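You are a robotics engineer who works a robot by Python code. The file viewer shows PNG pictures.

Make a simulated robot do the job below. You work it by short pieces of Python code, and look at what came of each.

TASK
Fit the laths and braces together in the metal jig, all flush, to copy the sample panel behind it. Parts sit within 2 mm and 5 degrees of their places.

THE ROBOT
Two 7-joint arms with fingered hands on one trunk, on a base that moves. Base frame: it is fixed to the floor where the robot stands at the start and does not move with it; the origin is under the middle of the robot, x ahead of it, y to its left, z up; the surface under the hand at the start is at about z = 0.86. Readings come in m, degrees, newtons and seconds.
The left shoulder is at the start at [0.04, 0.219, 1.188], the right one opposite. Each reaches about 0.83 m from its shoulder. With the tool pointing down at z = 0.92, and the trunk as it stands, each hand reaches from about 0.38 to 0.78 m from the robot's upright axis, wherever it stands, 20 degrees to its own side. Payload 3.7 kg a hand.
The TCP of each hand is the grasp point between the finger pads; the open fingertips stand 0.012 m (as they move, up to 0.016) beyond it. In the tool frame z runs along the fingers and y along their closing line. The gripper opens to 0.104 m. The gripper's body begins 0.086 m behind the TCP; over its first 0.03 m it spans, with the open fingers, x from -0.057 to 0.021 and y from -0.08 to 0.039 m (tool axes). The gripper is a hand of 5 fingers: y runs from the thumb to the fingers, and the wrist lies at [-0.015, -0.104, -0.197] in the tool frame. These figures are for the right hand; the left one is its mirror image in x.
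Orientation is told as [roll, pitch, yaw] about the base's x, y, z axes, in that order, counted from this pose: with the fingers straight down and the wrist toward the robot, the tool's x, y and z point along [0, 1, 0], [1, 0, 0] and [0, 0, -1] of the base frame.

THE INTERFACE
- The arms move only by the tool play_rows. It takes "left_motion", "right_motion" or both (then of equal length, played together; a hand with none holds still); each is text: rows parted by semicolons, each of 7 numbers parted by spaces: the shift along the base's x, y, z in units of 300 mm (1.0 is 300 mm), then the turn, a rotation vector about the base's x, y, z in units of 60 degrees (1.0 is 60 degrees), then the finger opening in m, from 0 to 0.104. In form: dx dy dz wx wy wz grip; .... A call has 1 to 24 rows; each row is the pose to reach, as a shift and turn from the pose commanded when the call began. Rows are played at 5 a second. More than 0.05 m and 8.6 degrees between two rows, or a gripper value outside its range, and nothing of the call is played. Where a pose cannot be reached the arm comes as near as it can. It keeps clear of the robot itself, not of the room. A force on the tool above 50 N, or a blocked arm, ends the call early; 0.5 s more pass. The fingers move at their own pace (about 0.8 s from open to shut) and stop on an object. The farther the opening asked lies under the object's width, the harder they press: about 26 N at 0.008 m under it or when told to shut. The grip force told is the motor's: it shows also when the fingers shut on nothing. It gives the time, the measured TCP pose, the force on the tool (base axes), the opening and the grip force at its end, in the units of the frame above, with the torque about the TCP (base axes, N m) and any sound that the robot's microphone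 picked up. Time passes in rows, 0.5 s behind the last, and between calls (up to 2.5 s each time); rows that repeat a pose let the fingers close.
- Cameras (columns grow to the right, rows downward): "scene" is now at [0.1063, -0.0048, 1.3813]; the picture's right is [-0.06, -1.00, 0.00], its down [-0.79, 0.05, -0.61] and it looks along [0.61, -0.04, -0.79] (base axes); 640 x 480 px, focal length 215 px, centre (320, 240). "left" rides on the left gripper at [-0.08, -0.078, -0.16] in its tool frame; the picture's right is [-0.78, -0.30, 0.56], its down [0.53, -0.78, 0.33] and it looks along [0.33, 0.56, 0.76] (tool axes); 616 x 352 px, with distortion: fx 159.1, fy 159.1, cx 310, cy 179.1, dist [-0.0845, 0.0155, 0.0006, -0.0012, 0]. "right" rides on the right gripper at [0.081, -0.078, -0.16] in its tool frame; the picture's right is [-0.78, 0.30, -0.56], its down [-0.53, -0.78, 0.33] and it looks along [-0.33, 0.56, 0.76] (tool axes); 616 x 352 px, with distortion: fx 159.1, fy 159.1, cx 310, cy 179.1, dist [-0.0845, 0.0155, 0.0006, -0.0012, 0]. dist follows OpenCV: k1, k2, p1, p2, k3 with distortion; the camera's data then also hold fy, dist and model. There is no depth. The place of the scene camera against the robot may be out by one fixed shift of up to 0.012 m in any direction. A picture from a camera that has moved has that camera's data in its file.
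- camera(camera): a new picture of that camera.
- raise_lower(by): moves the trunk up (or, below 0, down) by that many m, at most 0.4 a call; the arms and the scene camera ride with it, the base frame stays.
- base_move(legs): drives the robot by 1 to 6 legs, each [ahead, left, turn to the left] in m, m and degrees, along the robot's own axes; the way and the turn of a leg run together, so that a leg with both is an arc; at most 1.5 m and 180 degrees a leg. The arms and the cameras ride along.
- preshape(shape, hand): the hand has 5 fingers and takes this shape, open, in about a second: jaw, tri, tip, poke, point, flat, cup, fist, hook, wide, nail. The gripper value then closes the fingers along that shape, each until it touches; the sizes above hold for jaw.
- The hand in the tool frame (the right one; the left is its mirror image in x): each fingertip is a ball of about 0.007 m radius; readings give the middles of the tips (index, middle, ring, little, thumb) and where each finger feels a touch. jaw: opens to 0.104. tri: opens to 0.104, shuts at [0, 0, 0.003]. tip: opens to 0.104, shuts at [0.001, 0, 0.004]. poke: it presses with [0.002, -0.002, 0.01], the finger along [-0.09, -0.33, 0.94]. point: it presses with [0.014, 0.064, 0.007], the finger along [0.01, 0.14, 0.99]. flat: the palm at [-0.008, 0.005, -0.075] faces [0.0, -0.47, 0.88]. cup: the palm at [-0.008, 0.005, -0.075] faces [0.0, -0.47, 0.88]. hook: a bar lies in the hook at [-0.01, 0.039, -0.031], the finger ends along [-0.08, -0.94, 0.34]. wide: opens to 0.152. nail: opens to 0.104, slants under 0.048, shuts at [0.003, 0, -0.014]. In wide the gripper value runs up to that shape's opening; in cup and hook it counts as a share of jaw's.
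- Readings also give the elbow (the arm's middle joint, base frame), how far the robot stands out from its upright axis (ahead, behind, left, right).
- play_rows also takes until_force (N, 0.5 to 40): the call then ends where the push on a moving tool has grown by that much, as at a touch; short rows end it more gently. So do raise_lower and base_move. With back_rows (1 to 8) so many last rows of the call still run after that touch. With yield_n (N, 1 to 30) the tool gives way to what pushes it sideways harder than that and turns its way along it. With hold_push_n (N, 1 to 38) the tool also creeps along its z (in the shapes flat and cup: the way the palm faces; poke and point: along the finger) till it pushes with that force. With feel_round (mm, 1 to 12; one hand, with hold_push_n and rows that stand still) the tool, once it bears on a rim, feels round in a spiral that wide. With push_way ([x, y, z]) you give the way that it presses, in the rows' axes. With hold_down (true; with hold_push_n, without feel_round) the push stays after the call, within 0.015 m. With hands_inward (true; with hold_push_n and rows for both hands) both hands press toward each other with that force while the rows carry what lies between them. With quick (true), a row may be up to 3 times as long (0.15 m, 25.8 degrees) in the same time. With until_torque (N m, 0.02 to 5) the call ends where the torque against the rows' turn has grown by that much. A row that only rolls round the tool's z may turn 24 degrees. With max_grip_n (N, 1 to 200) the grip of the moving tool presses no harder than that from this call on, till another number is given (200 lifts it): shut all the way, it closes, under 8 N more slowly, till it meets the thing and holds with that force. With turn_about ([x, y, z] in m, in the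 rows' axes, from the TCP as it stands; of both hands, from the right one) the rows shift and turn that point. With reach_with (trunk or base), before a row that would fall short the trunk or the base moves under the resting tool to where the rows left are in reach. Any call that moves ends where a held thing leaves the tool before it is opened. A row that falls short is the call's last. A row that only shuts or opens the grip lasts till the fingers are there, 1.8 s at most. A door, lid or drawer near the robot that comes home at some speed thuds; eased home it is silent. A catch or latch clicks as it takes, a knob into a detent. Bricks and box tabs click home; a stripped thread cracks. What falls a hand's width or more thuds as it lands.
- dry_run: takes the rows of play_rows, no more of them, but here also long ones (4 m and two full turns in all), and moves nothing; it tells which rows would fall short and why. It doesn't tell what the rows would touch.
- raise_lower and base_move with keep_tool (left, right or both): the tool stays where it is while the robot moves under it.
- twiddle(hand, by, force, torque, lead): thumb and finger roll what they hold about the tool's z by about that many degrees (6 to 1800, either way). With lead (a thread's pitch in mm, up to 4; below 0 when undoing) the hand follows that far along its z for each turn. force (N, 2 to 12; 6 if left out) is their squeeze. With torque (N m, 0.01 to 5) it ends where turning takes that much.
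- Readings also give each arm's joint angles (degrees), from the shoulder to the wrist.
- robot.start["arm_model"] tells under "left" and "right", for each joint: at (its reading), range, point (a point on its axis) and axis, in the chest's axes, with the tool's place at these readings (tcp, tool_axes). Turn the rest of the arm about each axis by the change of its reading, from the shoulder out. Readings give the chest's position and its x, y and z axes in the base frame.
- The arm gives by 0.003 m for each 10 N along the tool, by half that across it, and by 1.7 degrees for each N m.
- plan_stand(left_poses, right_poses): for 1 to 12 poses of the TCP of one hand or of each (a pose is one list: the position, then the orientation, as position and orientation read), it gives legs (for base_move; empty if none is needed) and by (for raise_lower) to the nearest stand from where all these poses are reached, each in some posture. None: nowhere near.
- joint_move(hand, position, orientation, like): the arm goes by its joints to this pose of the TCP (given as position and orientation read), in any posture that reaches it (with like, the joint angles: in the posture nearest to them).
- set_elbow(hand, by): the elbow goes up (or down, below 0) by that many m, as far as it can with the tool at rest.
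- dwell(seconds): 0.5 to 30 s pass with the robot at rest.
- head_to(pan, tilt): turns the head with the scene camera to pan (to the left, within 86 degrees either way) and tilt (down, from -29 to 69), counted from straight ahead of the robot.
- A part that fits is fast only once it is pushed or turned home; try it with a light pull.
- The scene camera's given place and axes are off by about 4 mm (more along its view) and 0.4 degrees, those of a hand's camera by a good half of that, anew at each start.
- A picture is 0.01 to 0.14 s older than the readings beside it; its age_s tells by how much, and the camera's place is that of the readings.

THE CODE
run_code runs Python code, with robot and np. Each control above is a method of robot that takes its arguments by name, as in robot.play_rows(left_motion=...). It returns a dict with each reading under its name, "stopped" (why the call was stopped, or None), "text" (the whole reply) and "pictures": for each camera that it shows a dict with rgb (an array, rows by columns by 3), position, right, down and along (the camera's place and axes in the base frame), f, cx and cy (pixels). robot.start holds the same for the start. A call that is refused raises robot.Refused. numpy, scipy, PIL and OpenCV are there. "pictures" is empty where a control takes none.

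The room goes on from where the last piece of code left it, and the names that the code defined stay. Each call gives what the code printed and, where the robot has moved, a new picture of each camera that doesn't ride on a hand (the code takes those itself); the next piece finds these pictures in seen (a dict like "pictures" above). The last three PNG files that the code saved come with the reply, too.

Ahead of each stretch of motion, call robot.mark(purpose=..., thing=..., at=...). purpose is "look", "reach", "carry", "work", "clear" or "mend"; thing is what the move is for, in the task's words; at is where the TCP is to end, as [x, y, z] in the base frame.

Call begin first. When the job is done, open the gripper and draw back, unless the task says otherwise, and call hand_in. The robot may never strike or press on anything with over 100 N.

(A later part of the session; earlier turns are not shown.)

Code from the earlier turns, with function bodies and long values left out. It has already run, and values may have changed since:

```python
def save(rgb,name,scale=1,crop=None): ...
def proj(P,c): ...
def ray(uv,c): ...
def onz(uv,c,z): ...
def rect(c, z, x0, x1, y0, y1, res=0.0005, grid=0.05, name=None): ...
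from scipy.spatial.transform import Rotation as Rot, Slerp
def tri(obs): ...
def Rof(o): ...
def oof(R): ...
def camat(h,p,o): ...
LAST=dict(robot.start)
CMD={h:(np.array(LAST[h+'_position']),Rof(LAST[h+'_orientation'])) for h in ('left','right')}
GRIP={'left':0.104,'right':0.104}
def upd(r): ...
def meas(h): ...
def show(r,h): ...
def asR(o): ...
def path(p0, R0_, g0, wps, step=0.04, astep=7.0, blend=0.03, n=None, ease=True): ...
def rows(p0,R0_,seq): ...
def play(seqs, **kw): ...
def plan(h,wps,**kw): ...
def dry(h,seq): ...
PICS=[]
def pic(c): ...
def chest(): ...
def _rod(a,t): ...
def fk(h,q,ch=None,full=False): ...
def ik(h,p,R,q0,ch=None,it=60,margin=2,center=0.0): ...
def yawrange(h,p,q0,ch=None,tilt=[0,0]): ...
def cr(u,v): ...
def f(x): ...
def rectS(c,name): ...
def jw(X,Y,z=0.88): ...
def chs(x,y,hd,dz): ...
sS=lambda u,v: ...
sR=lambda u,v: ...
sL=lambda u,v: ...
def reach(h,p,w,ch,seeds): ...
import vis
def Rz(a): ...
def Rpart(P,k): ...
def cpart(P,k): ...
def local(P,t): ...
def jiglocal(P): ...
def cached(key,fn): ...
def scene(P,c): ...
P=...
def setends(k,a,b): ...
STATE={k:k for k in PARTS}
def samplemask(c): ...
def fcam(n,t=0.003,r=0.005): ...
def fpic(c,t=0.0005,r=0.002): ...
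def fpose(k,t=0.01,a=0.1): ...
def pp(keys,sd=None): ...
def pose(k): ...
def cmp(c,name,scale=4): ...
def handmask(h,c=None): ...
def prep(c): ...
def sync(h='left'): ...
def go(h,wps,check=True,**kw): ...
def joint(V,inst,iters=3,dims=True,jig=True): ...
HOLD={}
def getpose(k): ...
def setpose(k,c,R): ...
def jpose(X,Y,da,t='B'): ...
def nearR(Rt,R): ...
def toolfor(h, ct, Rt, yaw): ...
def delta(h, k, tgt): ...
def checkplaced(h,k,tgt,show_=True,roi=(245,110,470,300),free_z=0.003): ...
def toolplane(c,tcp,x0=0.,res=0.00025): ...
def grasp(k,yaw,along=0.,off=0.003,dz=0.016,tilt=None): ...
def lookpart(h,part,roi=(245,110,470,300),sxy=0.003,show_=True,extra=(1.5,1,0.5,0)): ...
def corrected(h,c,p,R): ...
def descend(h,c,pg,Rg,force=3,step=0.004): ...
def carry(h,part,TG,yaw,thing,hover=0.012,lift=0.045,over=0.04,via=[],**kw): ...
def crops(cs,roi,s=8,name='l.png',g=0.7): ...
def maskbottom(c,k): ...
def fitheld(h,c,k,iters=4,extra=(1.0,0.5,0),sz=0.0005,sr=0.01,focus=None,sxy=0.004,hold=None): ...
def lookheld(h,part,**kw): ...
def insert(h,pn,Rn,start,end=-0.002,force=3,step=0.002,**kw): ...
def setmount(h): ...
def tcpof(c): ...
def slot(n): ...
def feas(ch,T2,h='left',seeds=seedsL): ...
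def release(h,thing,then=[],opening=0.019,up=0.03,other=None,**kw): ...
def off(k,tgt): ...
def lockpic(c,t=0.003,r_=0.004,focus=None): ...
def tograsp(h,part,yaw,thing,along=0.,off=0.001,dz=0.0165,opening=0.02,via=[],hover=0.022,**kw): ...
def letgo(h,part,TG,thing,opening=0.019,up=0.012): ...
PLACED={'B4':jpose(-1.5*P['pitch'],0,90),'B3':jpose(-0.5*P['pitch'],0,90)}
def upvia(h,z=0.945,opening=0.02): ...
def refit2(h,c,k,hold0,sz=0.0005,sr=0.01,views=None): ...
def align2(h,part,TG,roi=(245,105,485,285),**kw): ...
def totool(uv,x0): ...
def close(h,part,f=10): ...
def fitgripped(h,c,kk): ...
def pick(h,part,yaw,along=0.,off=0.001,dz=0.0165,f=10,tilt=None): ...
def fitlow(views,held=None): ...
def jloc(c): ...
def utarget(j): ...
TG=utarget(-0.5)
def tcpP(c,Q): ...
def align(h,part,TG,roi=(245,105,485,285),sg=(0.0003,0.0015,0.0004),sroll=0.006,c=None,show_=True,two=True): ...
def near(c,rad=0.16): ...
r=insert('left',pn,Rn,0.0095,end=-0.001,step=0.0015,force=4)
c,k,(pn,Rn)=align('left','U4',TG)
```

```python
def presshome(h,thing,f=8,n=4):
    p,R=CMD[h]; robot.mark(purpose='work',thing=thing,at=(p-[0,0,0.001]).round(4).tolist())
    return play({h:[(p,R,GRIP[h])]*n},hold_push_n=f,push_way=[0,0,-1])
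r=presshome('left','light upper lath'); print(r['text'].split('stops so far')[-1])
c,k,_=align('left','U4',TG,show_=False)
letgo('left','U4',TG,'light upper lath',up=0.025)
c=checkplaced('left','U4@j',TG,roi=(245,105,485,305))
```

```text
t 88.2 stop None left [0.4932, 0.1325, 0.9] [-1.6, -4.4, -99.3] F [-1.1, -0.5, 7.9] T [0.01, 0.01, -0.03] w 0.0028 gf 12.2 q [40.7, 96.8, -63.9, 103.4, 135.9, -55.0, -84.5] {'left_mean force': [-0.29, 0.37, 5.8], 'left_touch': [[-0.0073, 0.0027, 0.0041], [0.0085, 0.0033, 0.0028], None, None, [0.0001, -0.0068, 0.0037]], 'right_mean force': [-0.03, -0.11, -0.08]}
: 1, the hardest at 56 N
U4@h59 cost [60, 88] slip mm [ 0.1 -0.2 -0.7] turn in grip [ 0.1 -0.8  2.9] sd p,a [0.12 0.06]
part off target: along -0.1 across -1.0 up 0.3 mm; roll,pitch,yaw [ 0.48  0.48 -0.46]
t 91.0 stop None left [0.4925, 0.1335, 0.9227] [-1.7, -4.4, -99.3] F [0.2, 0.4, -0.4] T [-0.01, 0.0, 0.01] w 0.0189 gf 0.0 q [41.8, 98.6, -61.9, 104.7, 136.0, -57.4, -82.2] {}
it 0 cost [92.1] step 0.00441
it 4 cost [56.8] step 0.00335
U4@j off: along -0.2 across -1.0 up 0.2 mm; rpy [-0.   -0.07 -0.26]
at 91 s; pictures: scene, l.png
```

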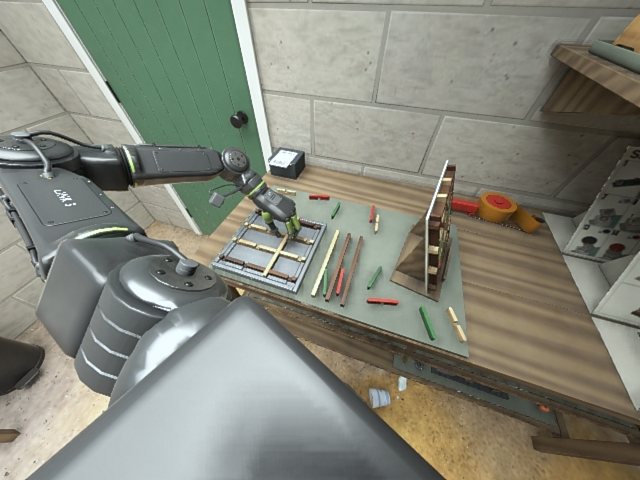

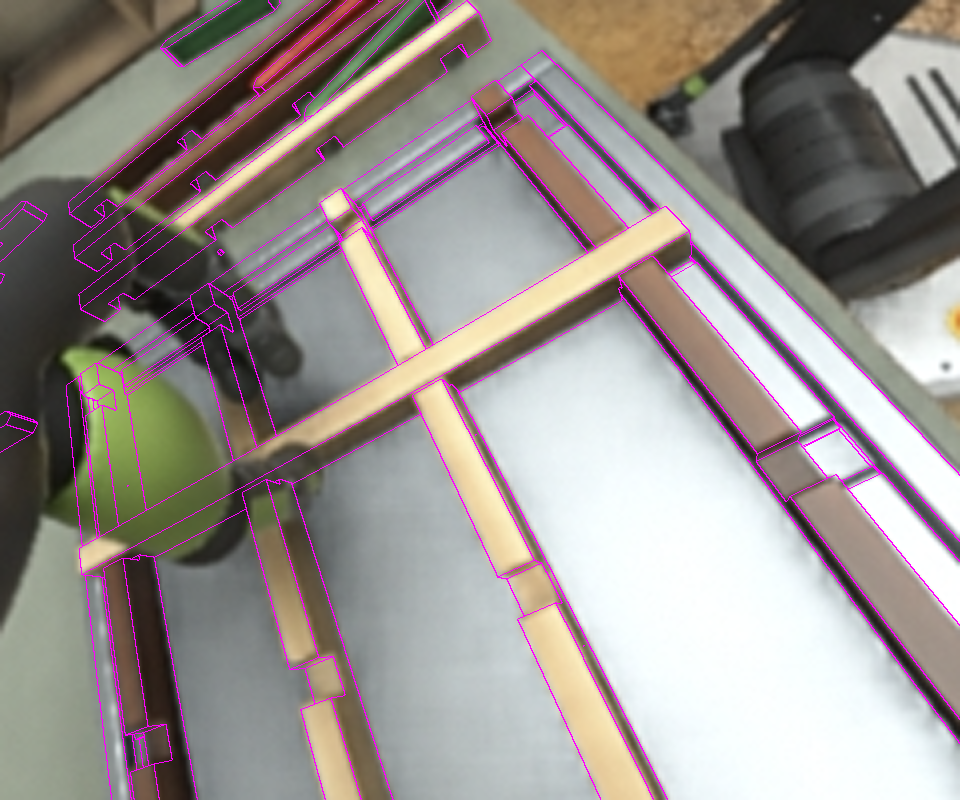

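```python
TILT=-4.0
tograsp('left','U3',-99,'dark upper lath',along=0.001,off=0.0,dz=0.0175,opening=0.019,via=upvia('left',0.945,0.019))
c=pick('left','U3',-99,along=0.001,off=0.0,dz=0.0175,f=14); H0=HOLD['left']
TG=utarget(-1.5); carry('left','U3',TG,-99,'dark upper lath',lift=0.055,over=0.045,hover=0.021)
c,k,(pn,Rn)=align('left','U3',TG)
```

```text
t 93.1 stop None left [0.4452, -0.0704, 0.9082] [0.0, -4.2, -99.1] F [-0.2, 1.0, 0.3] T [-0.01, -0.03, 0.01] w 0.0188 gf 0.1 q [45.1, 69.9, -55.3, 119.7, 93.2, -52.6, -30.5] {}
it 0 cost [103.3] step 0.00347
it 5 cost [77.6] step 0.00114
('U3', 0.4457, -0.0725, -8.97) moved [-0.03 -2.31  0.1 ] pic [-1.3, -0.3, 0.1, -1.4, -0.3, -0.1]
part cost 42 tips [ 16.4  17.4 -18.1]
t 94.5 stop None left [0.4481, -0.0724, 0.8894] [0.4, -3.6, -99.1] F [-0.5, -0.2, -0.2] T [-0.02, -0.01, 0.03] w 0.0188 gf 0.1 q [43.6, 68.3, -56.5, 117.9, 90.7, -51.5, -31.3] {}
t 96.0 stop None left [0.4479, -0.0724, 0.8895] [0.3, -3.6, -99.1] F [0.2, -1.6, 0.0] T [0.02, 0.0, 0.04] w 0.0042 gf 14.1 q [43.6, 68.3, -56.5, 117.9, 90.7, -51.5, -31.2] {'left_mean force': [0.19, -0.37, 0.08], 'left_touch': [[-0.0088, 0.0023, 0.0041], [0.0089, 0.0042, 0.0034], None, None, [0.0005, -0.0057, 0.0031]], 'right_mean force': [-0.17, -0.12, 0.1]}
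gripped; in tool [-1.7 -1.6  8.4] yaw in tool -3.3 cost 41
t 97.9 stop None left [0.4752, 0.0718, 0.9199] [0.5, -4.1, -95.6] F [0.1, 0.1, 0.2] T [-0.03, 0.03, 0.0] w 0.0039 gf 14.0 q [38.9, 96.0, -57.5, 115.8, 124.8, -46.0, -65.0] {'left_touch': [[-0.0081, 0.0034, 0.004], [0.0093, 0.0037, 0.0029], None, None, [-0.0012, -0.0065, 0.0034]]}
U3@h64 cost [51, 92] slip mm [-0.3 -0.6 -0.4] turn in grip [-0.1 -2.5  1.1] sd p,a [0.19 0.1 ]
part off target: along -0.3 across 1.7 up 19.4 mm; roll,pitch,yaw [ 0.21 -2.5   1.04]
at 98 s; pictures: scene, l0.png, l.png
```

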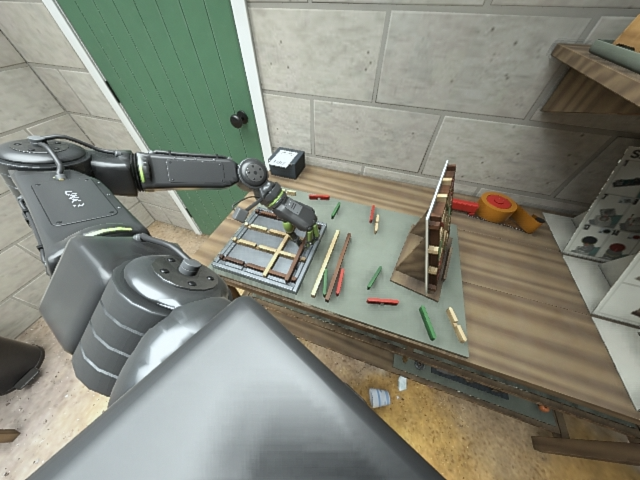

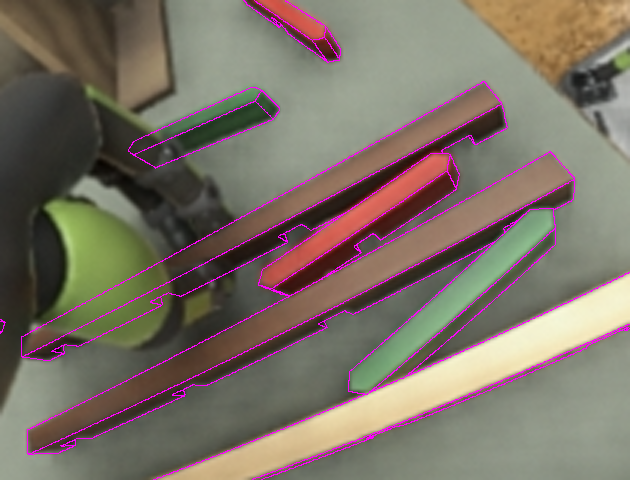

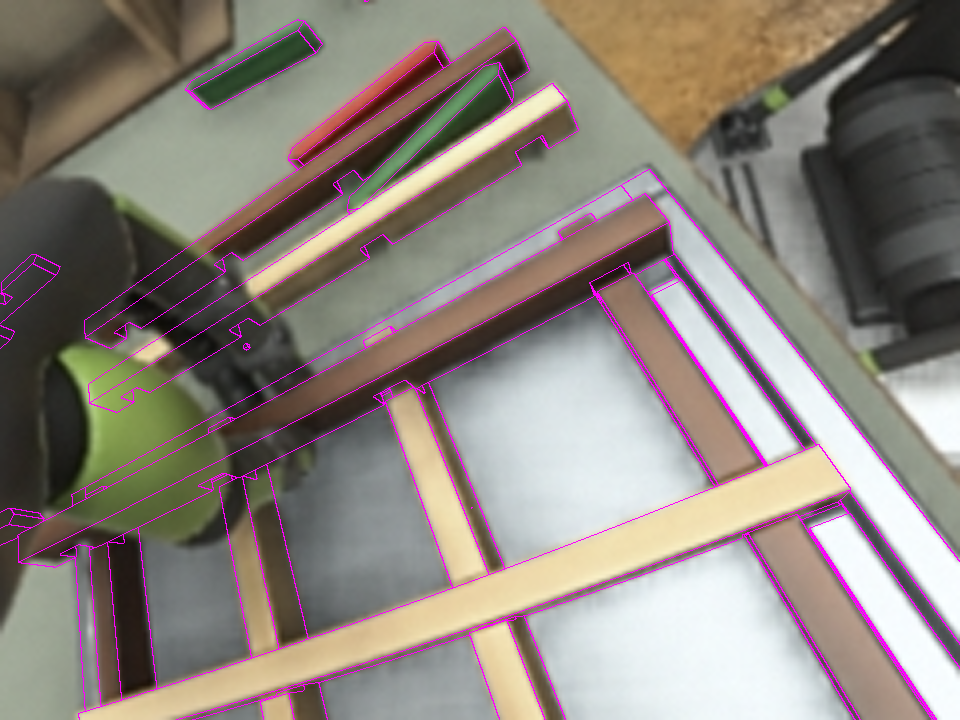

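```python
r=insert('left',pn,Rn,0.0195,end=0.0115,step=0.003); print(r['left_fingertips'])
c,k,(pn,Rn)=align('left','U3',TG,show_=False)
```

```text
t 99.2 stop None left [0.4749, 0.0699, 0.9116] [-1.9, -4.3, -96.4] F [-0.1, -0.5, 0.5] T [0.01, 0.02, -0.01] w 0.0039 gf 13.7 q [38.6, 93.5, -57.4, 113.2, 125.5, -48.5, -65.6] {'left_touch': [[-0.01, 0.0035, 0.0044], [0.0089, 0.0041, 0.0031], None, None, [-0.0013, -0.0058, 0.0032]]}
[[-0.0086, 0.0073, 0.0037], [0.0094, 0.0102, 0.0044], [0.0244, -0.0049, -0.0662], [0.0368, -0.0061, -0.0712], [-0.0003, -0.0113, 0.0032]]
U3@h66 cost [55, 91] slip mm [-0.3 -0.6 -0.1] turn in grip [ 0.2 -2.3  1.1] sd p,a [0.18 0.09]
part off target: along 0.1 across -0.7 up 11.5 mm; roll,pitch,yaw [ 0.08 -0.1   0.15]
at 99 s; pictures: scene
```

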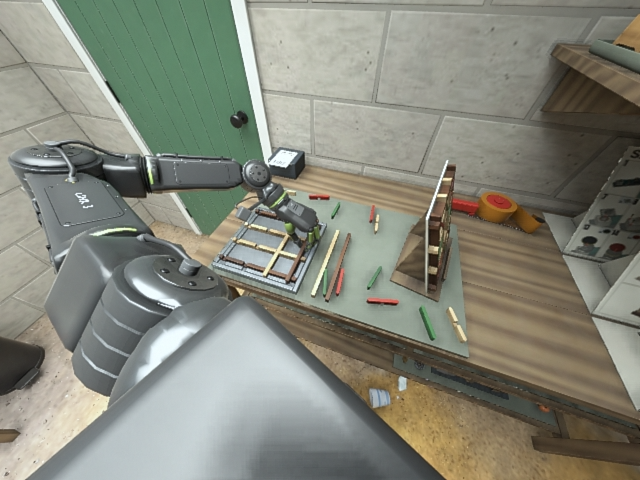

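```python
r=insert('left',pn,Rn,0.0098,end=-0.0025,step=0.0015,force=5)
c,k,(pn,Rn)=align('left','U3',TG)
```

```text
t 101.5 stop stopped in row 9 (left hand): the force on the tool changed by as much as was asked; the commanded pose now lies on the row's line, as far along as the tool got left [0.4744, 0.0696, 0.9016] [-1.9, -4.3, -96.4] F [1.1, -0.7, -0.8] T [-0.04, -0.01, 0.01] w 0.0042 gf 13.7 q [37.8, 92.9, -58.1, 112.7, 125.2, -47.5, -66.5] {'left_touch': [[-0.0094, 0.0028, 0.0044], [0.009, 0.0046, 0.003], None, None, [-0.001, -0.0067, 0.0031]]}
U3@h68 cost [54, 91] slip mm [-0.1 -0.3 -0.1] turn in grip [-0.2 -1.2  0.2] sd p,a [0.21 0.12]
part off target: along -0.1 across -0.9 up 1.8 mm; roll,pitch,yaw [-0.23  1.13 -0.8 ]
at 102 s; pictures: scene, l.png
```

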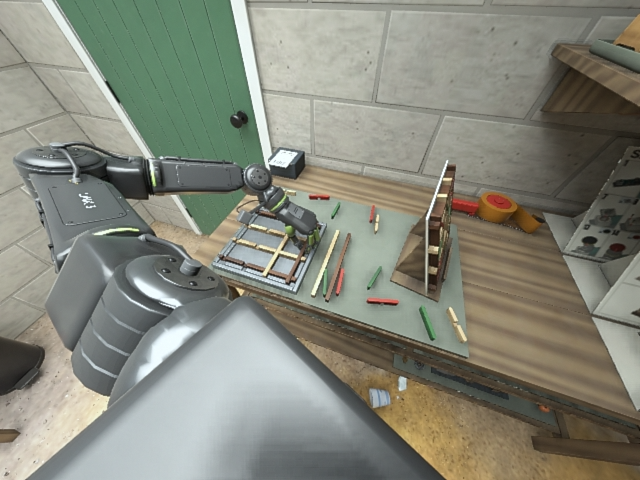

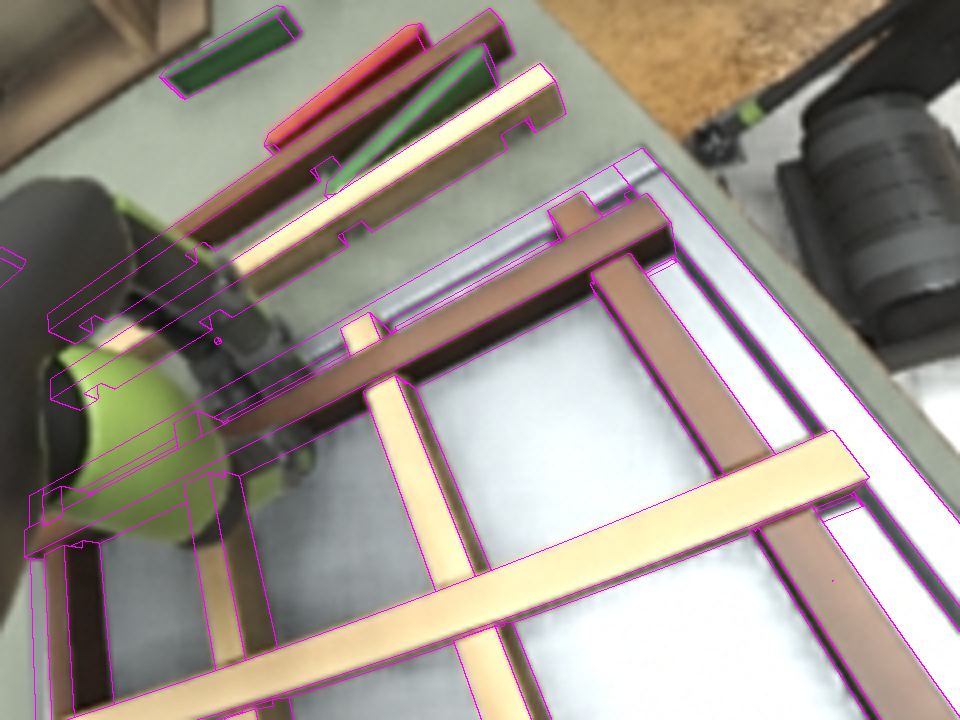

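```python
letgo('left','U3',TG,'dark upper lath',up=0.025)
def checkplaced(h,k,tgt,show_=True,roi=(245,105,485,305),free_z=0.003,two=True):
    c=prep(pic(h)); foc=near(c)|{v for v in c['state'].values() if '@j' in v}
    vis.fit([c],P,scene,fpic(c,0.0015,0.003),iters=4,extra=[1.5,1,0.5,0],focus=foc-{k},gain=1.2,verbose=False); V=[c]; fr=fpic(c,0.0015,0.003)
    if two:
        s_=prep(pic('scene')); vis.fit([s_],P,scene,fpic(s_,0.001,0.002),iters=3,extra=[0.7,0],focus=foc-{k},verbose=False); V.append(s_); fr.update(fpic(s_,0.001,0.002))
    P[k+'_z']=0.0005
    vis.fit(V,P,scene,{**fr,**fpose(k,0.001,0.01 if k[0] in 'BU' else 0.03),k+'_z':free_z,k+'_p':0.02 if k[0] in 'BU' else 0.06},iters=6,extra=[1,0.5,0],focus=foc,gain=1.1,verbose=False)
    print(off(k,tgt),'cost',[round(v['last']['cost']) for v in V])
    if show_: vis.overlay(c,P,scene,roi,4,'l.png')
    return c
c=checkplaced('left','U3@j',TG); save(c['rgb'],'l2.png',6,(290,130,450,260))
```

```text
t 103.4 stop None left [0.4744, 0.0714, 0.9281] [-1.9, -4.4, -96.8] F [0.1, 0.6, 0.5] T [0.03, -0.01, -0.01] w 0.0193 gf 0.0 q [39.5, 94.6, -55.8, 113.9, 126.2, -50.7, -64.6] {}
U3@j off: along -0.2 across -0.6 up 1.1 mm; rpy [ 0.    0.21 -0.57] cost [56, 85]
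at 103 s; pictures: scene, l.png, l2.png
```

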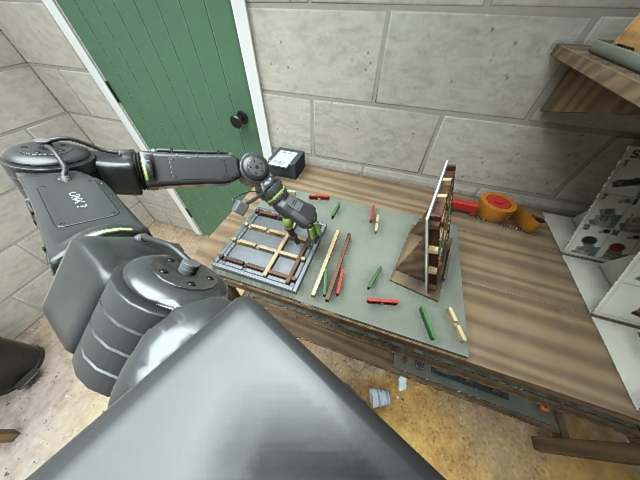

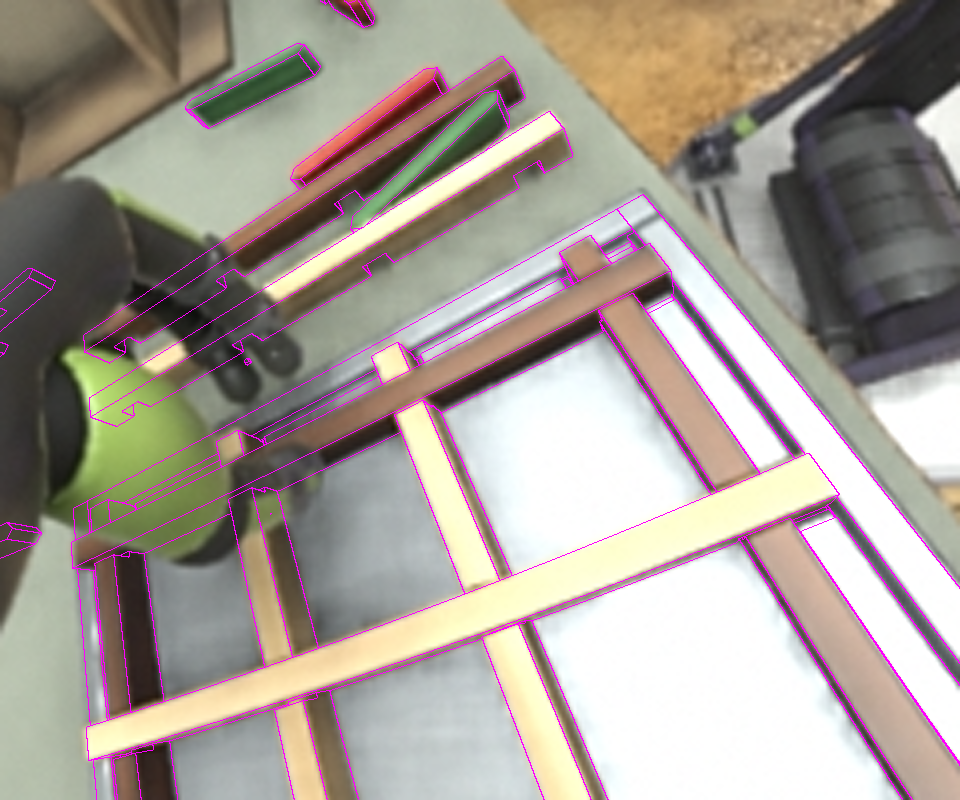

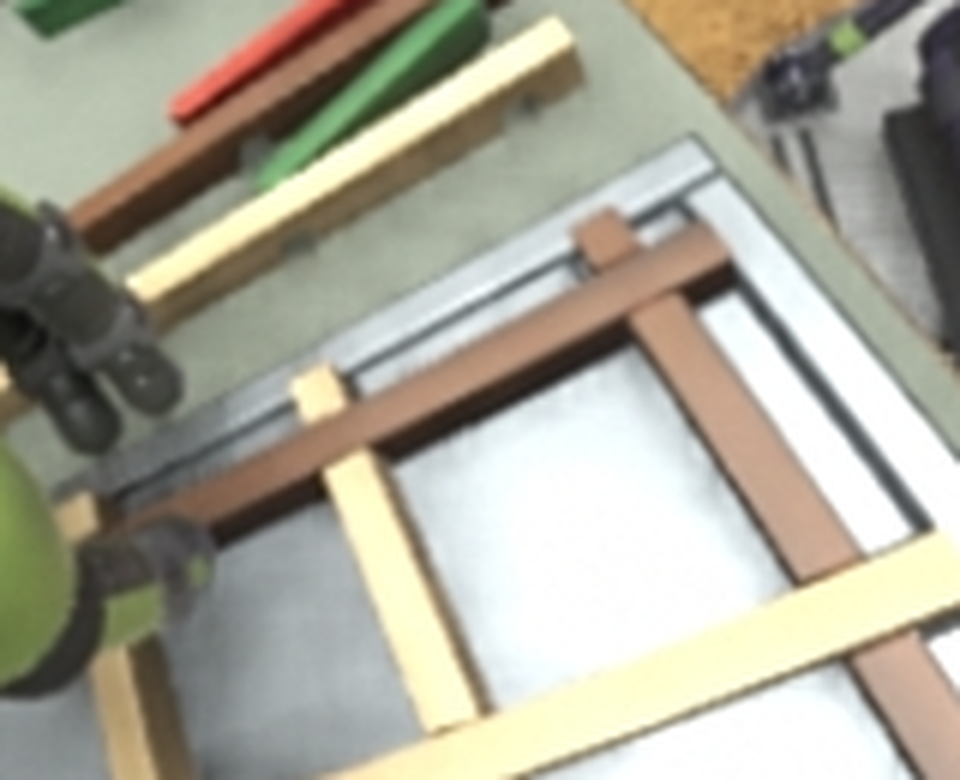

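```python
tograsp('left','U2',-99,'dark upper lath',along=0.005,off=0.0,dz=0.0178,opening=0.019,via=upvia('left',0.945,0.019))
c=pick('left','U2',-99,along=0.005,off=0.0,dz=0.0178,f=14); H0=HOLD['left']
TG=utarget(1.5); carry('left','U2',TG,-99,'dark upper lath',lift=0.06,over=0.047,hover=0.023)
c,k,(pn,Rn)=align('left','U2',TG)
```

```text
t 104.9 stop None left [0.4566, -0.033, 0.9135] [-0.1, -4.0, -99.2] F [0.0, 0.2, 0.2] T [0.0, 0.04, 0.01] w 0.0193 gf 0.0 q [41.7, 76.1, -52.2, 118.5, 101.1, -52.3, -39.4] {}
it 0 cost [76.8] step 0.00309
it 5 cost [67.2] step 7e-05
('U2', 0.4517, -0.034, -9.32) moved [ 0.28 -0.35 -0.26] pic [-0.1, -1.8, 1.3, 7.0, -2.0, -2.2]
part cost 34 tips [ 16.9  17.4 -18.1]
t 106.6 stop None left [0.4561, -0.0354, 0.8905] [-0.1, -4.7, -99.3] F [0.3, 0.4, -0.3] T [-0.03, 0.01, 0.01] w 0.0193 gf 0.1 q [39.1, 75.1, -53.5, 117.1, 99.9, -49.3, -41.5] {}
t 108.1 stop None left [0.4572, -0.0352, 0.8901] [-0.1, -4.7, -99.3] F [-0.1, -0.2, 0.0] T [-0.03, 0.01, 0.03] w 0.0047 gf 14.4 q [39.2, 74.9, -53.5, 116.9, 99.9, -49.4, -41.6] {'left_mean force': [0.14, 0.12, 0.22], 'left_touch': [[-0.0086, 0.0036, 0.0034], [0.0094, 0.0049, 0.0031], None, None, [0.0001, -0.0063, 0.0031]], 'right_mean force': [-0.15, 0.13, 0.01]}
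gripped; in tool [-5.3 -1.2  9.4] yaw in tool -2.3 cost 68
t 110.8 stop None left [0.5097, 0.2697, 0.9263] [-0.7, -4.5, -97.0] F [0.4, -0.3, 0.4] T [0.0, -0.04, -0.03] w 0.0047 gf 14.1 q [43.7, 105.5, -72.1, 86.2, 149.1, -69.9, -105.8] {'left_touch': [[-0.0094, 0.0038, 0.0045], [0.0088, 0.0044, 0.0029], None, None, [0.0003, -0.0058, 0.0034]]}
U2@h74 cost [68, 88] slip mm [-0.  -0.3  0.7] turn in grip [-0.  -2.4 -0.2] sd p,a [0.21 0.11]
part off target: along -0.1 across 3.2 up 24.6 mm; roll,pitch,yaw [-0.29 -1.89 -0.6 ]
at 111 s; pictures: scene, l0.png, l.png
```

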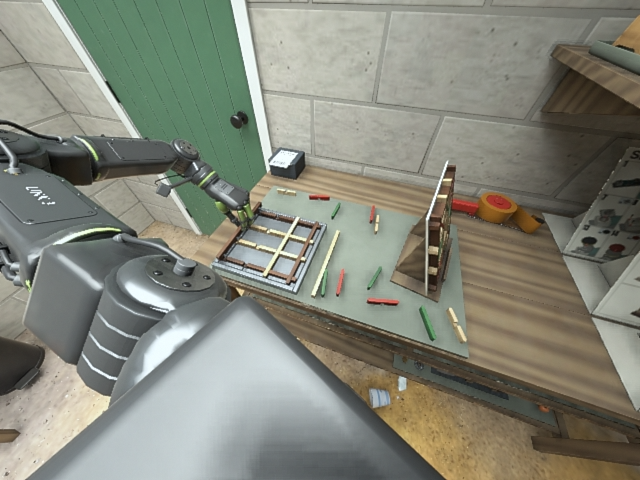

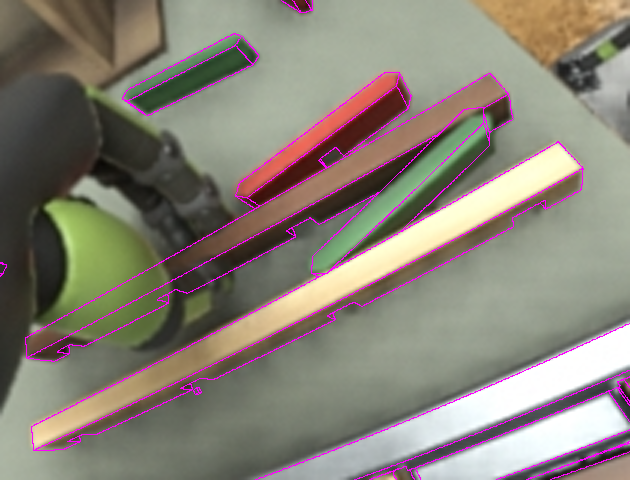

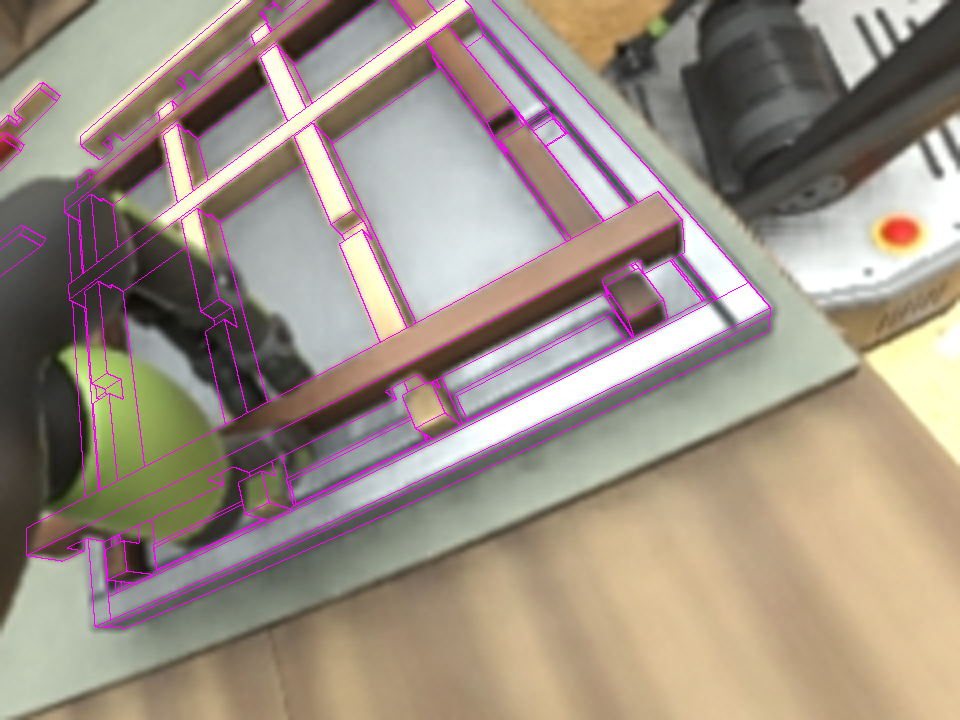

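```python
r=insert('left',pn,Rn,0.0205,end=0.0115,step=0.003)
c,k,(pn,Rn)=align('left','U2',TG)
```

```text
t 112.2 stop None left [0.5095, 0.2641, 0.9116] [-2.3, -4.0, -96.1] F [-0.2, -0.2, -0.5] T [-0.02, 0.02, 0.02] w 0.0049 gf 13.9 q [42.9, 103.7, -72.4, 85.5, 148.4, -68.9, -104.4] {'left_touch': [[-0.0094, 0.0041, 0.0039], [0.008, 0.0032, 0.0026], None, None, [-0.0012, -0.0063, 0.0031]]}
U2@h76 cost [73, 91] slip mm [-0.3 -0.1  0.6] turn in grip [ 0.1 -1.7  1.1] sd p,a [0.22 0.11]
part off target: along 0.3 across -0.9 up 11.9 mm; roll,pitch,yaw [0.13 0.38 1.53]
at 112 s; pictures: scene, l.png
```

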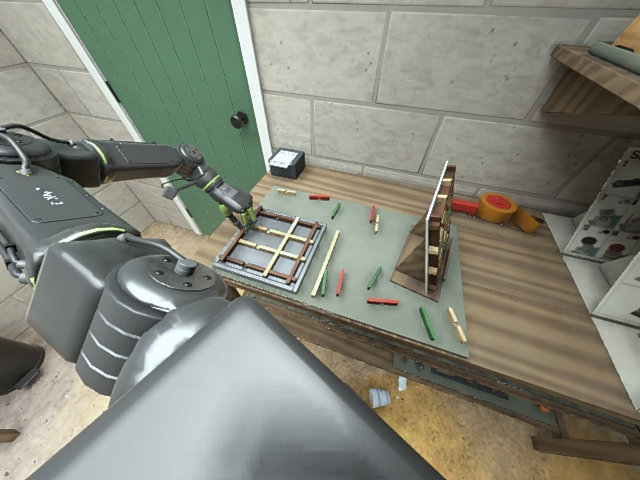

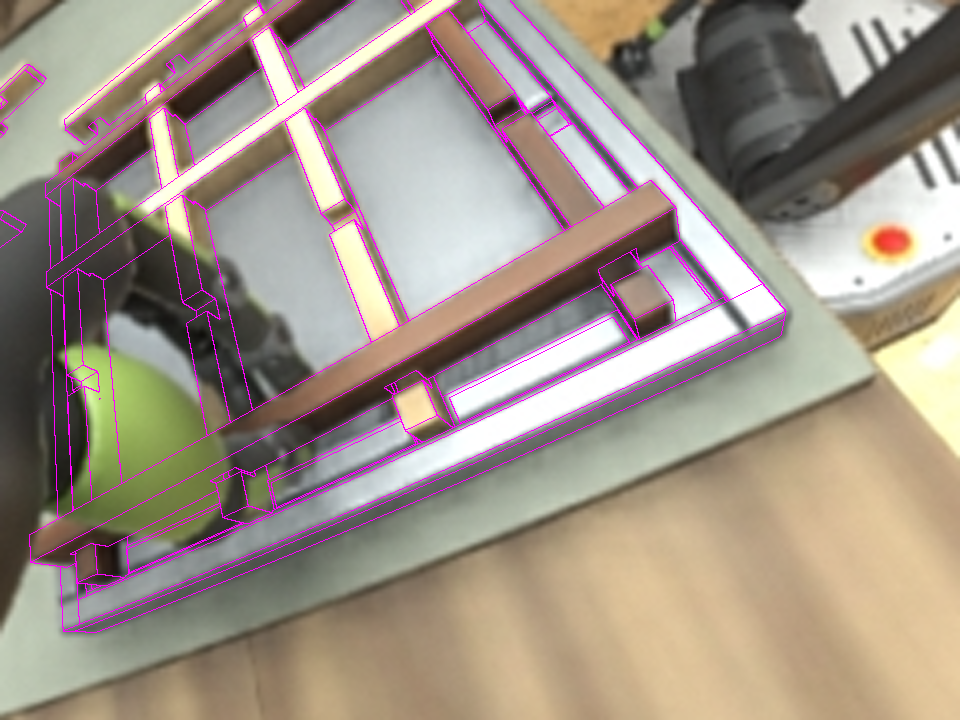

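```python
def err(k,TG):
    cc,RR=getpose(k); ct,Rt=TG; Rt=nearR(Rt,RR); return Rt.T@(cc-ct)*1000,Rot.from_matrix(Rt.T@RR).as_rotvec(degrees=True)
r=play({'left':plan('left',[(pn+[0,0,0.011],Rn,0)],n=2)},until_force=3)
c,k,(pn,Rn)=align('left','U2',TG,show_=False); d,w=err(k,TG)
if abs(d[0])<1 and abs(d[1])<1.2 and abs(w[2])<0.6:
    r=insert('left',pn,Rn,0.0098,end=-0.002,step=0.0015,force=5)
    c,k,(pn,Rn)=align('left','U2',TG)
```

```text
t 113.0 stop None left [0.5102, 0.2663, 0.9123] [-1.8, -4.0, -97.6] F [-0.3, 0.3, 0.8] T [-0.01, 0.01, -0.03] w 0.0049 gf 14.1 q [43.0, 103.3, -72.3, 84.9, 147.9, -69.9, -105.5] {'left_touch': [[-0.0092, 0.0041, 0.004], [0.0082, 0.0042, 0.0027], None, None, [-0.0008, -0.006, 0.0036]]}
U2@h78 cost [75, 91] slip mm [-0.2 -0.3  0.5] turn in grip [ 0.2 -2.3  1. ] sd p,a [0.21 0.11]
part off target: along 0.1 across 0.2 up 10.7 mm; roll,pitch,yaw [ 0.21 -0.43  0.19]
t 115.3 stop stopped in row 9 (left hand): the force on the tool changed by as much as was asked; the commanded pose now lies on the row's line, as far along as the tool got left [0.5102, 0.2659, 0.9045] [-2.4, -4.1, -97.6] F [0.1, 0.5, 1.4] T [0.03, -0.01, 0.03] w 0.0044 gf 14.0 q [42.7, 102.3, -73.0, 84.1, 148.2, -69.5, -106.1] {'left_touch': [[-0.0086, 0.0043, 0.0036], [0.0092, 0.004, 0.003], None, None, [-0.0012, -0.0066, 0.0039]]}
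U2@h80 cost [68, 93] slip mm [ 0.2 -0.4  0.5] turn in grip [ 0.2 -1.1  0.5] sd p,a [0.2  0.11]
part off target: along -0.1 across -0.1 up 2.1 mm; roll,pitch,yaw [ 0.18  1.11 -0.56]
at 115 s; pictures: scene, l.png
```

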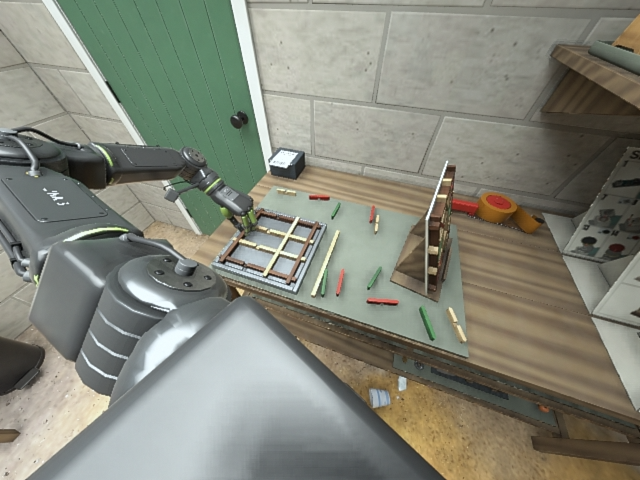

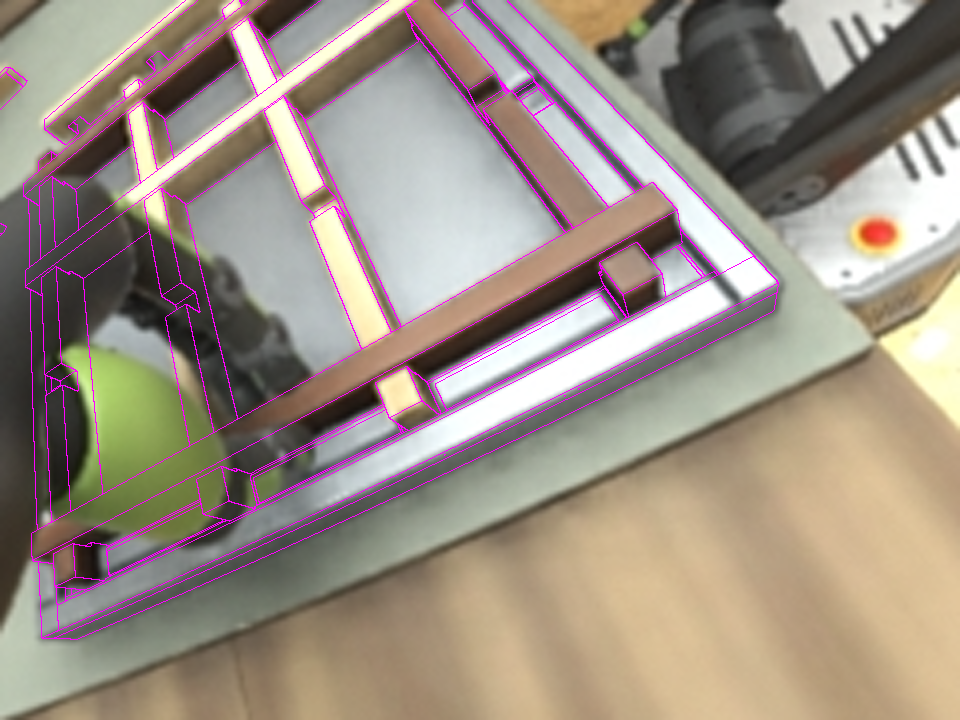

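```python
letgo('left','U2',TG,'dark upper lath',up=0.025)
c=checkplaced('left','U2@j',TG,show_=False); save(c['rgb'],'l2.png',6,(260,110,460,270))
```

```text
t 117.1 stop None left [0.5089, 0.2653, 0.9302] [-2.3, -4.2, -97.7] F [1.3, -0.6, -0.4] T [0.04, 0.02, 0.02] w 0.0188 gf 0.2 q [43.6, 104.4, -70.3, 85.5, 147.3, -72.0, -103.3] {}
U2@j off: along -0.4 across -0.3 up -0.4 mm; rpy [-0.   -0.17 -0.23] cost [63, 88]
at 117 s; pictures: scene, l2.png
```

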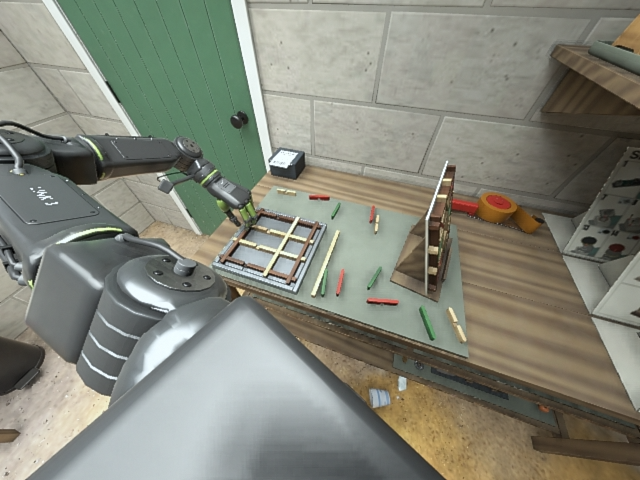

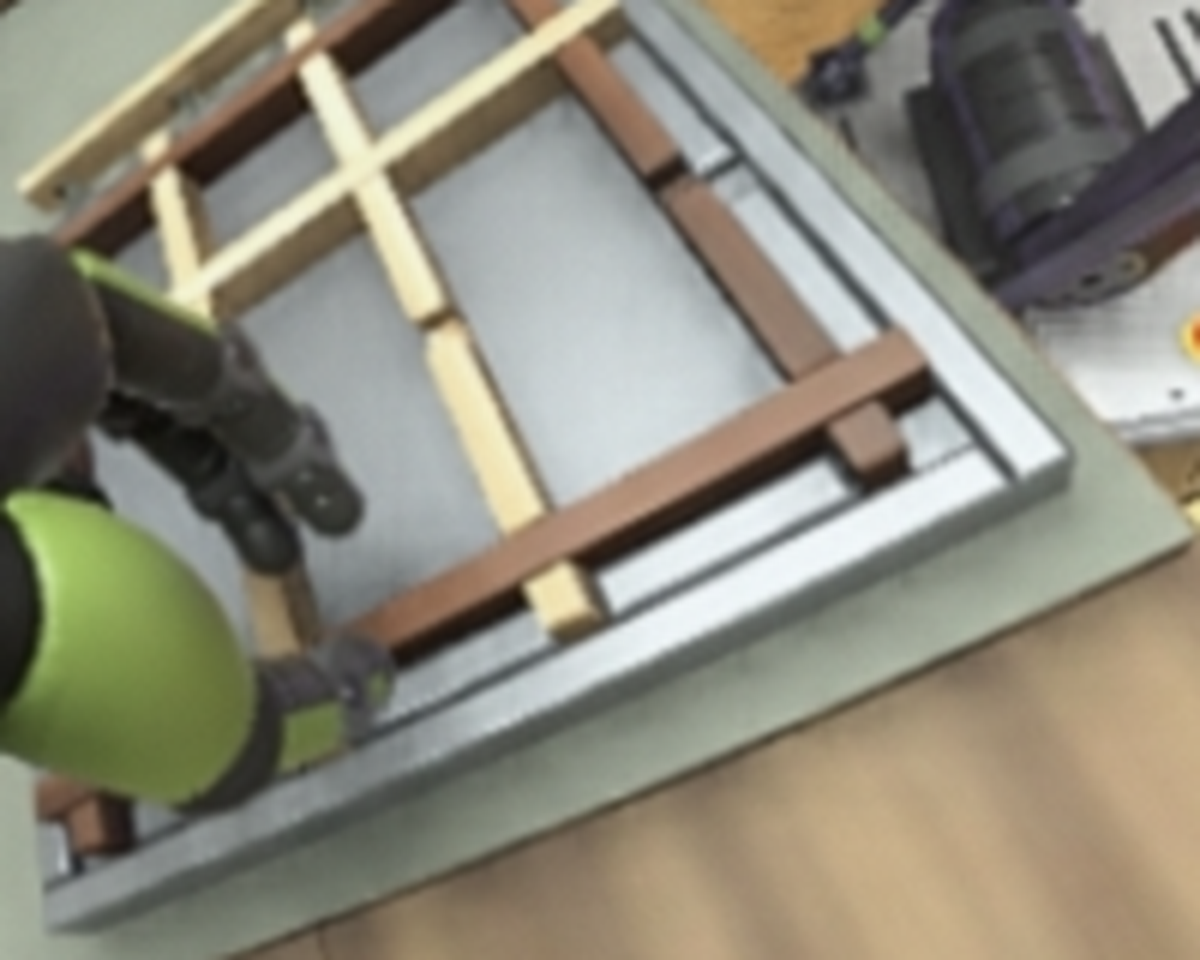

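```python
tograsp('left','U1',-99,'light upper lath',along=0.0,off=0.001,dz=0.0175,opening=0.019,via=upvia('left',0.95,0.019))
c=pick('left','U1',-99,along=0.0,off=0.001,dz=0.0175,f=14); H0=HOLD['left']
TG=utarget(0.5); carry('left','U1',TG,-99,'light upper lath',lift=0.06,over=0.047,hover=0.022)
c,k,(pn,Rn)=align('left','U1',TG)
```

```text
t 119.4 stop None left [0.4569, 0.0014, 0.911] [-0.2, -4.3, -99.4] F [-0.3, -0.3, 0.3] T [-0.01, -0.01, 0.01] w 0.0187 gf 0.1 q [40.4, 83.2, -54.5, 118.6, 108.8, -48.7, -48.4] {}
it 0 cost [117.7] step 0.00432
it 5 cost [76.8] step 0.00064
('U1', 0.4574, 0.0023, -9.22) moved [ 0.2  -0.64 -0.19] pic [-2.9, -1.6, 0.4, 4.3, -6.0, 1.8]
part cost 65 tips [ 16.6  16.6 -17.1]
t 121.7 stop None left [0.4575, 0.0028, 0.8901] [-0.1, -4.3, -99.4] F [-0.9, 0.4, 0.5] T [0.02, 0.01, -0.01] w 0.0187 gf 0.1 q [38.1, 82.4, -55.8, 117.3, 108.1, -46.2, -50.7] {}
t 123.0 stop None left [0.4575, 0.0029, 0.8899] [-0.1, -4.3, -99.4] F [0.0, -0.1, -0.5] T [0.03, -0.01, -0.01] w 0.0072 gf 14.5 q [38.1, 82.4, -55.8, 117.3, 108.1, -46.2, -50.7] {'left_mean force': [0.03, 0.04, 0.36], 'left_touch': [[-0.0072, 0.0057, 0.0028], [0.0089, 0.0056, 0.003], None, None, [0.0002, -0.0042, 0.0033]], 'right_mean force': [-0.01, 0.18, 0.03]}
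gripped; in tool [0.6 0.4 9.2] yaw in tool 2.6 cost 59
t 125.6 stop None left [0.4948, 0.2042, 0.9235] [0.0, -4.3, -101.9] F [-0.5, 0.8, 0.3] T [-0.01, 0.01, 0.0] w 0.0058 gf 13.7 q [40.7, 104.4, -66.5, 97.8, 144.7, -63.2, -99.5] {'left_touch': [[-0.009, 0.0063, 0.0032], [0.0084, 0.0048, 0.0041], None, None, [0.0004, -0.0051, 0.0033]]}
U1@h86 cost [75, 98] slip mm [-0.4  0.1  0.8] turn in grip [ 0.   1.  -1.4] sd p,a [0.1  0.06]
part off target: along -0.5 across 0.7 up 22.4 mm; roll,pitch,yaw [-0.49  1.18 -1.7 ]
at 126 s; pictures: scene, l0.png, l.png
```

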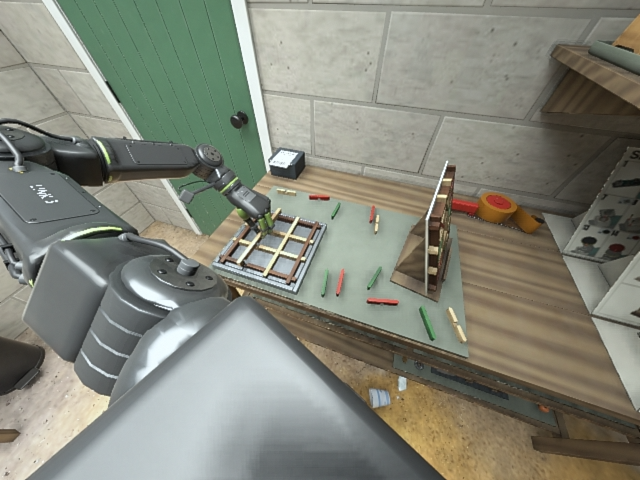

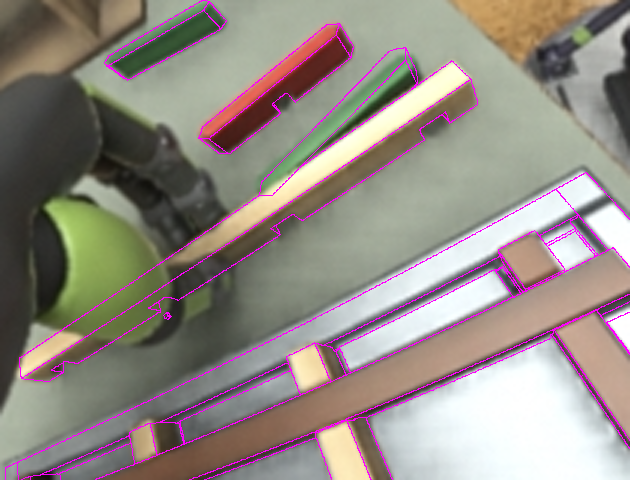

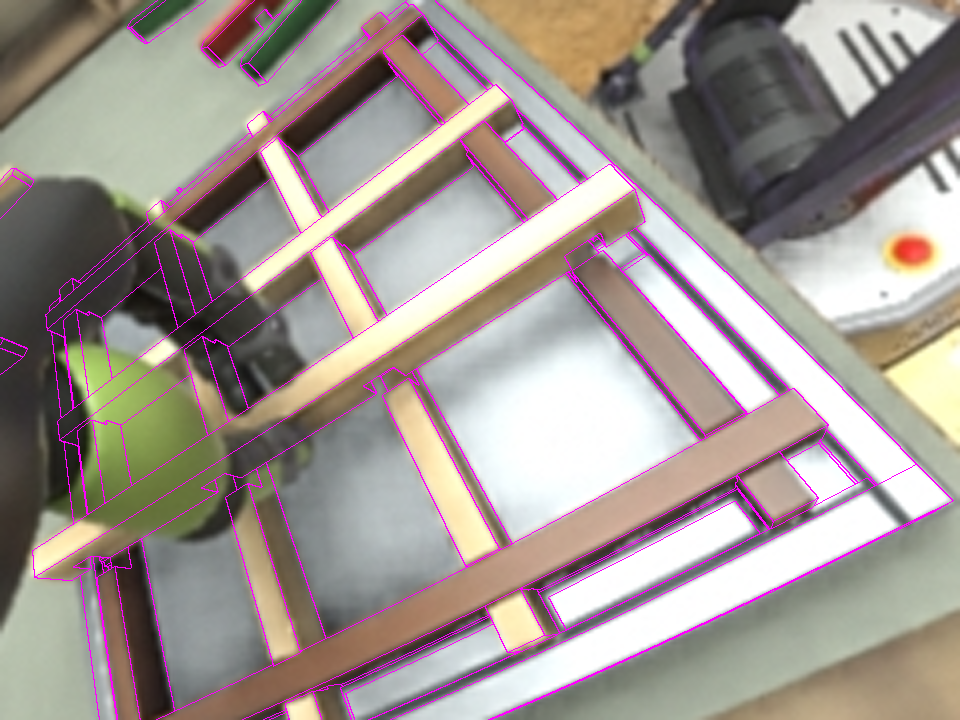

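```python
def fitplaced(views,ks=None,iters=3,z=False,quiet=False):
    ks=ks or [v for v in STATE.values() if '@j' in v]; free={}; pri={}
    for k_ in ks:
        if not z: P[k_+'_z']=0.;P[k_+'_p']=0.
        P[k_+'_r']=0.; free.update(fpose(k_,0.0007,0.004 if k_[0] in'BU' else 0.02))
        if z: free.update({k_+'_z':0.002,k_+'_p':0.02 if k_[0] in'BU' else 0.05}); pri.update({k_+'_z':0.,k_+'_p':0.})
        ct,Rt=PLACED[k_[:2]]; Rt=nearR(Rt,Rpart(P,k_)); a=np.arctan2(Rt[1,0],Rt[0,0]); a+=2*np.pi*np.round((P[k_+'_a']-a)/(2*np.pi))
        pri.update({k_+'_x':ct[0],k_+'_y':ct[1],k_+'_a':a})
    for c_ in views: free.update(fpic(c_,0.001,0.002))
    vis.fit(views,P,scene,free,iters=iters,focus=set(ks)|{'J'},gain=1.15,prior0=pri,verbose=False)
    print('cost',[round(v['last']['cost']) for v in views])
    if not quiet:
        for k_ in ks:
            cc,RR=getpose(k_); l=jloc(cc); a=(np.degrees(P[k_+'_a']-P['J_a'])+22.5)%45-22.5
            print(k_[:2],'X %.1f Y %.1f a %.2f'%(l[0]*1e3,l[1]*1e3,a),('z %.1f p %.2f'%(P[k_+'_z']*1e3,np.degrees(P[k_+'_p']))) if z else '',end=' | ')
        print()
fitplaced([c,PICS[-1],PICS[82]])
TG=utarget(0.5); print(jloc(TG[0]))
c,k,(pn,Rn)=align('left','U1',TG,c=c,show_=False)
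r=insert('left',pn,Rn,0.0205,end=0.0115,step=0.003)
c,k,(pn,Rn)=align('left','U1',TG,show_=False)
```

```text
cost [72, 94, 60]
B3 X -33.2 Y 0.3 a -0.05  | B4 X -99.2 Y -0.5 a -0.04  | B1 X 32.9 Y 0.2 a -0.12  | B2 X 99.0 Y 0.0 a 0.21  | U2 X -0.1 Y 98.6 a -0.10  | U3 X -0.4 Y -99.1 a -0.19  | U4 X -0.3 Y -33.1 a 0.13  | 
[-1.21282763e-04  3.29906463e-02  8.92895013e-01]
U1@h86 cost [72, 92] slip mm [-0.3 -0.3 -0.1] turn in grip [ 0.   1.  -1.3] sd p,a [0.1  0.06]
part off target: along -0.1 across 0.9 up 22.2 mm; roll,pitch,yaw [-0.26  1.23 -1.59]
t 126.9 stop None left [0.4937, 0.2021, 0.9131] [1.2, -4.0, -100.2] F [0.0, -0.4, -0.4] T [0.04, 0.01, -0.01] w 0.0058 gf 14.6 q [40.5, 104.9, -68.6, 99.2, 145.1, -58.9, -100.2] {'left_touch': [[-0.0085, 0.0059, 0.0027], [0.0086, 0.0053, 0.0037], None, None, [-0.0003, -0.0039, 0.0031]]}
U1@h89 cost [74, 95] slip mm [-0.4 -0.3  0. ] turn in grip [ 0.1  1.1 -1.4] sd p,a [0.11 0.06]
part off target: along -0.0 across -0.9 up 12.2 mm; roll,pitch,yaw [0.23 0.11 0.16]
at 127 s; pictures: scene
```

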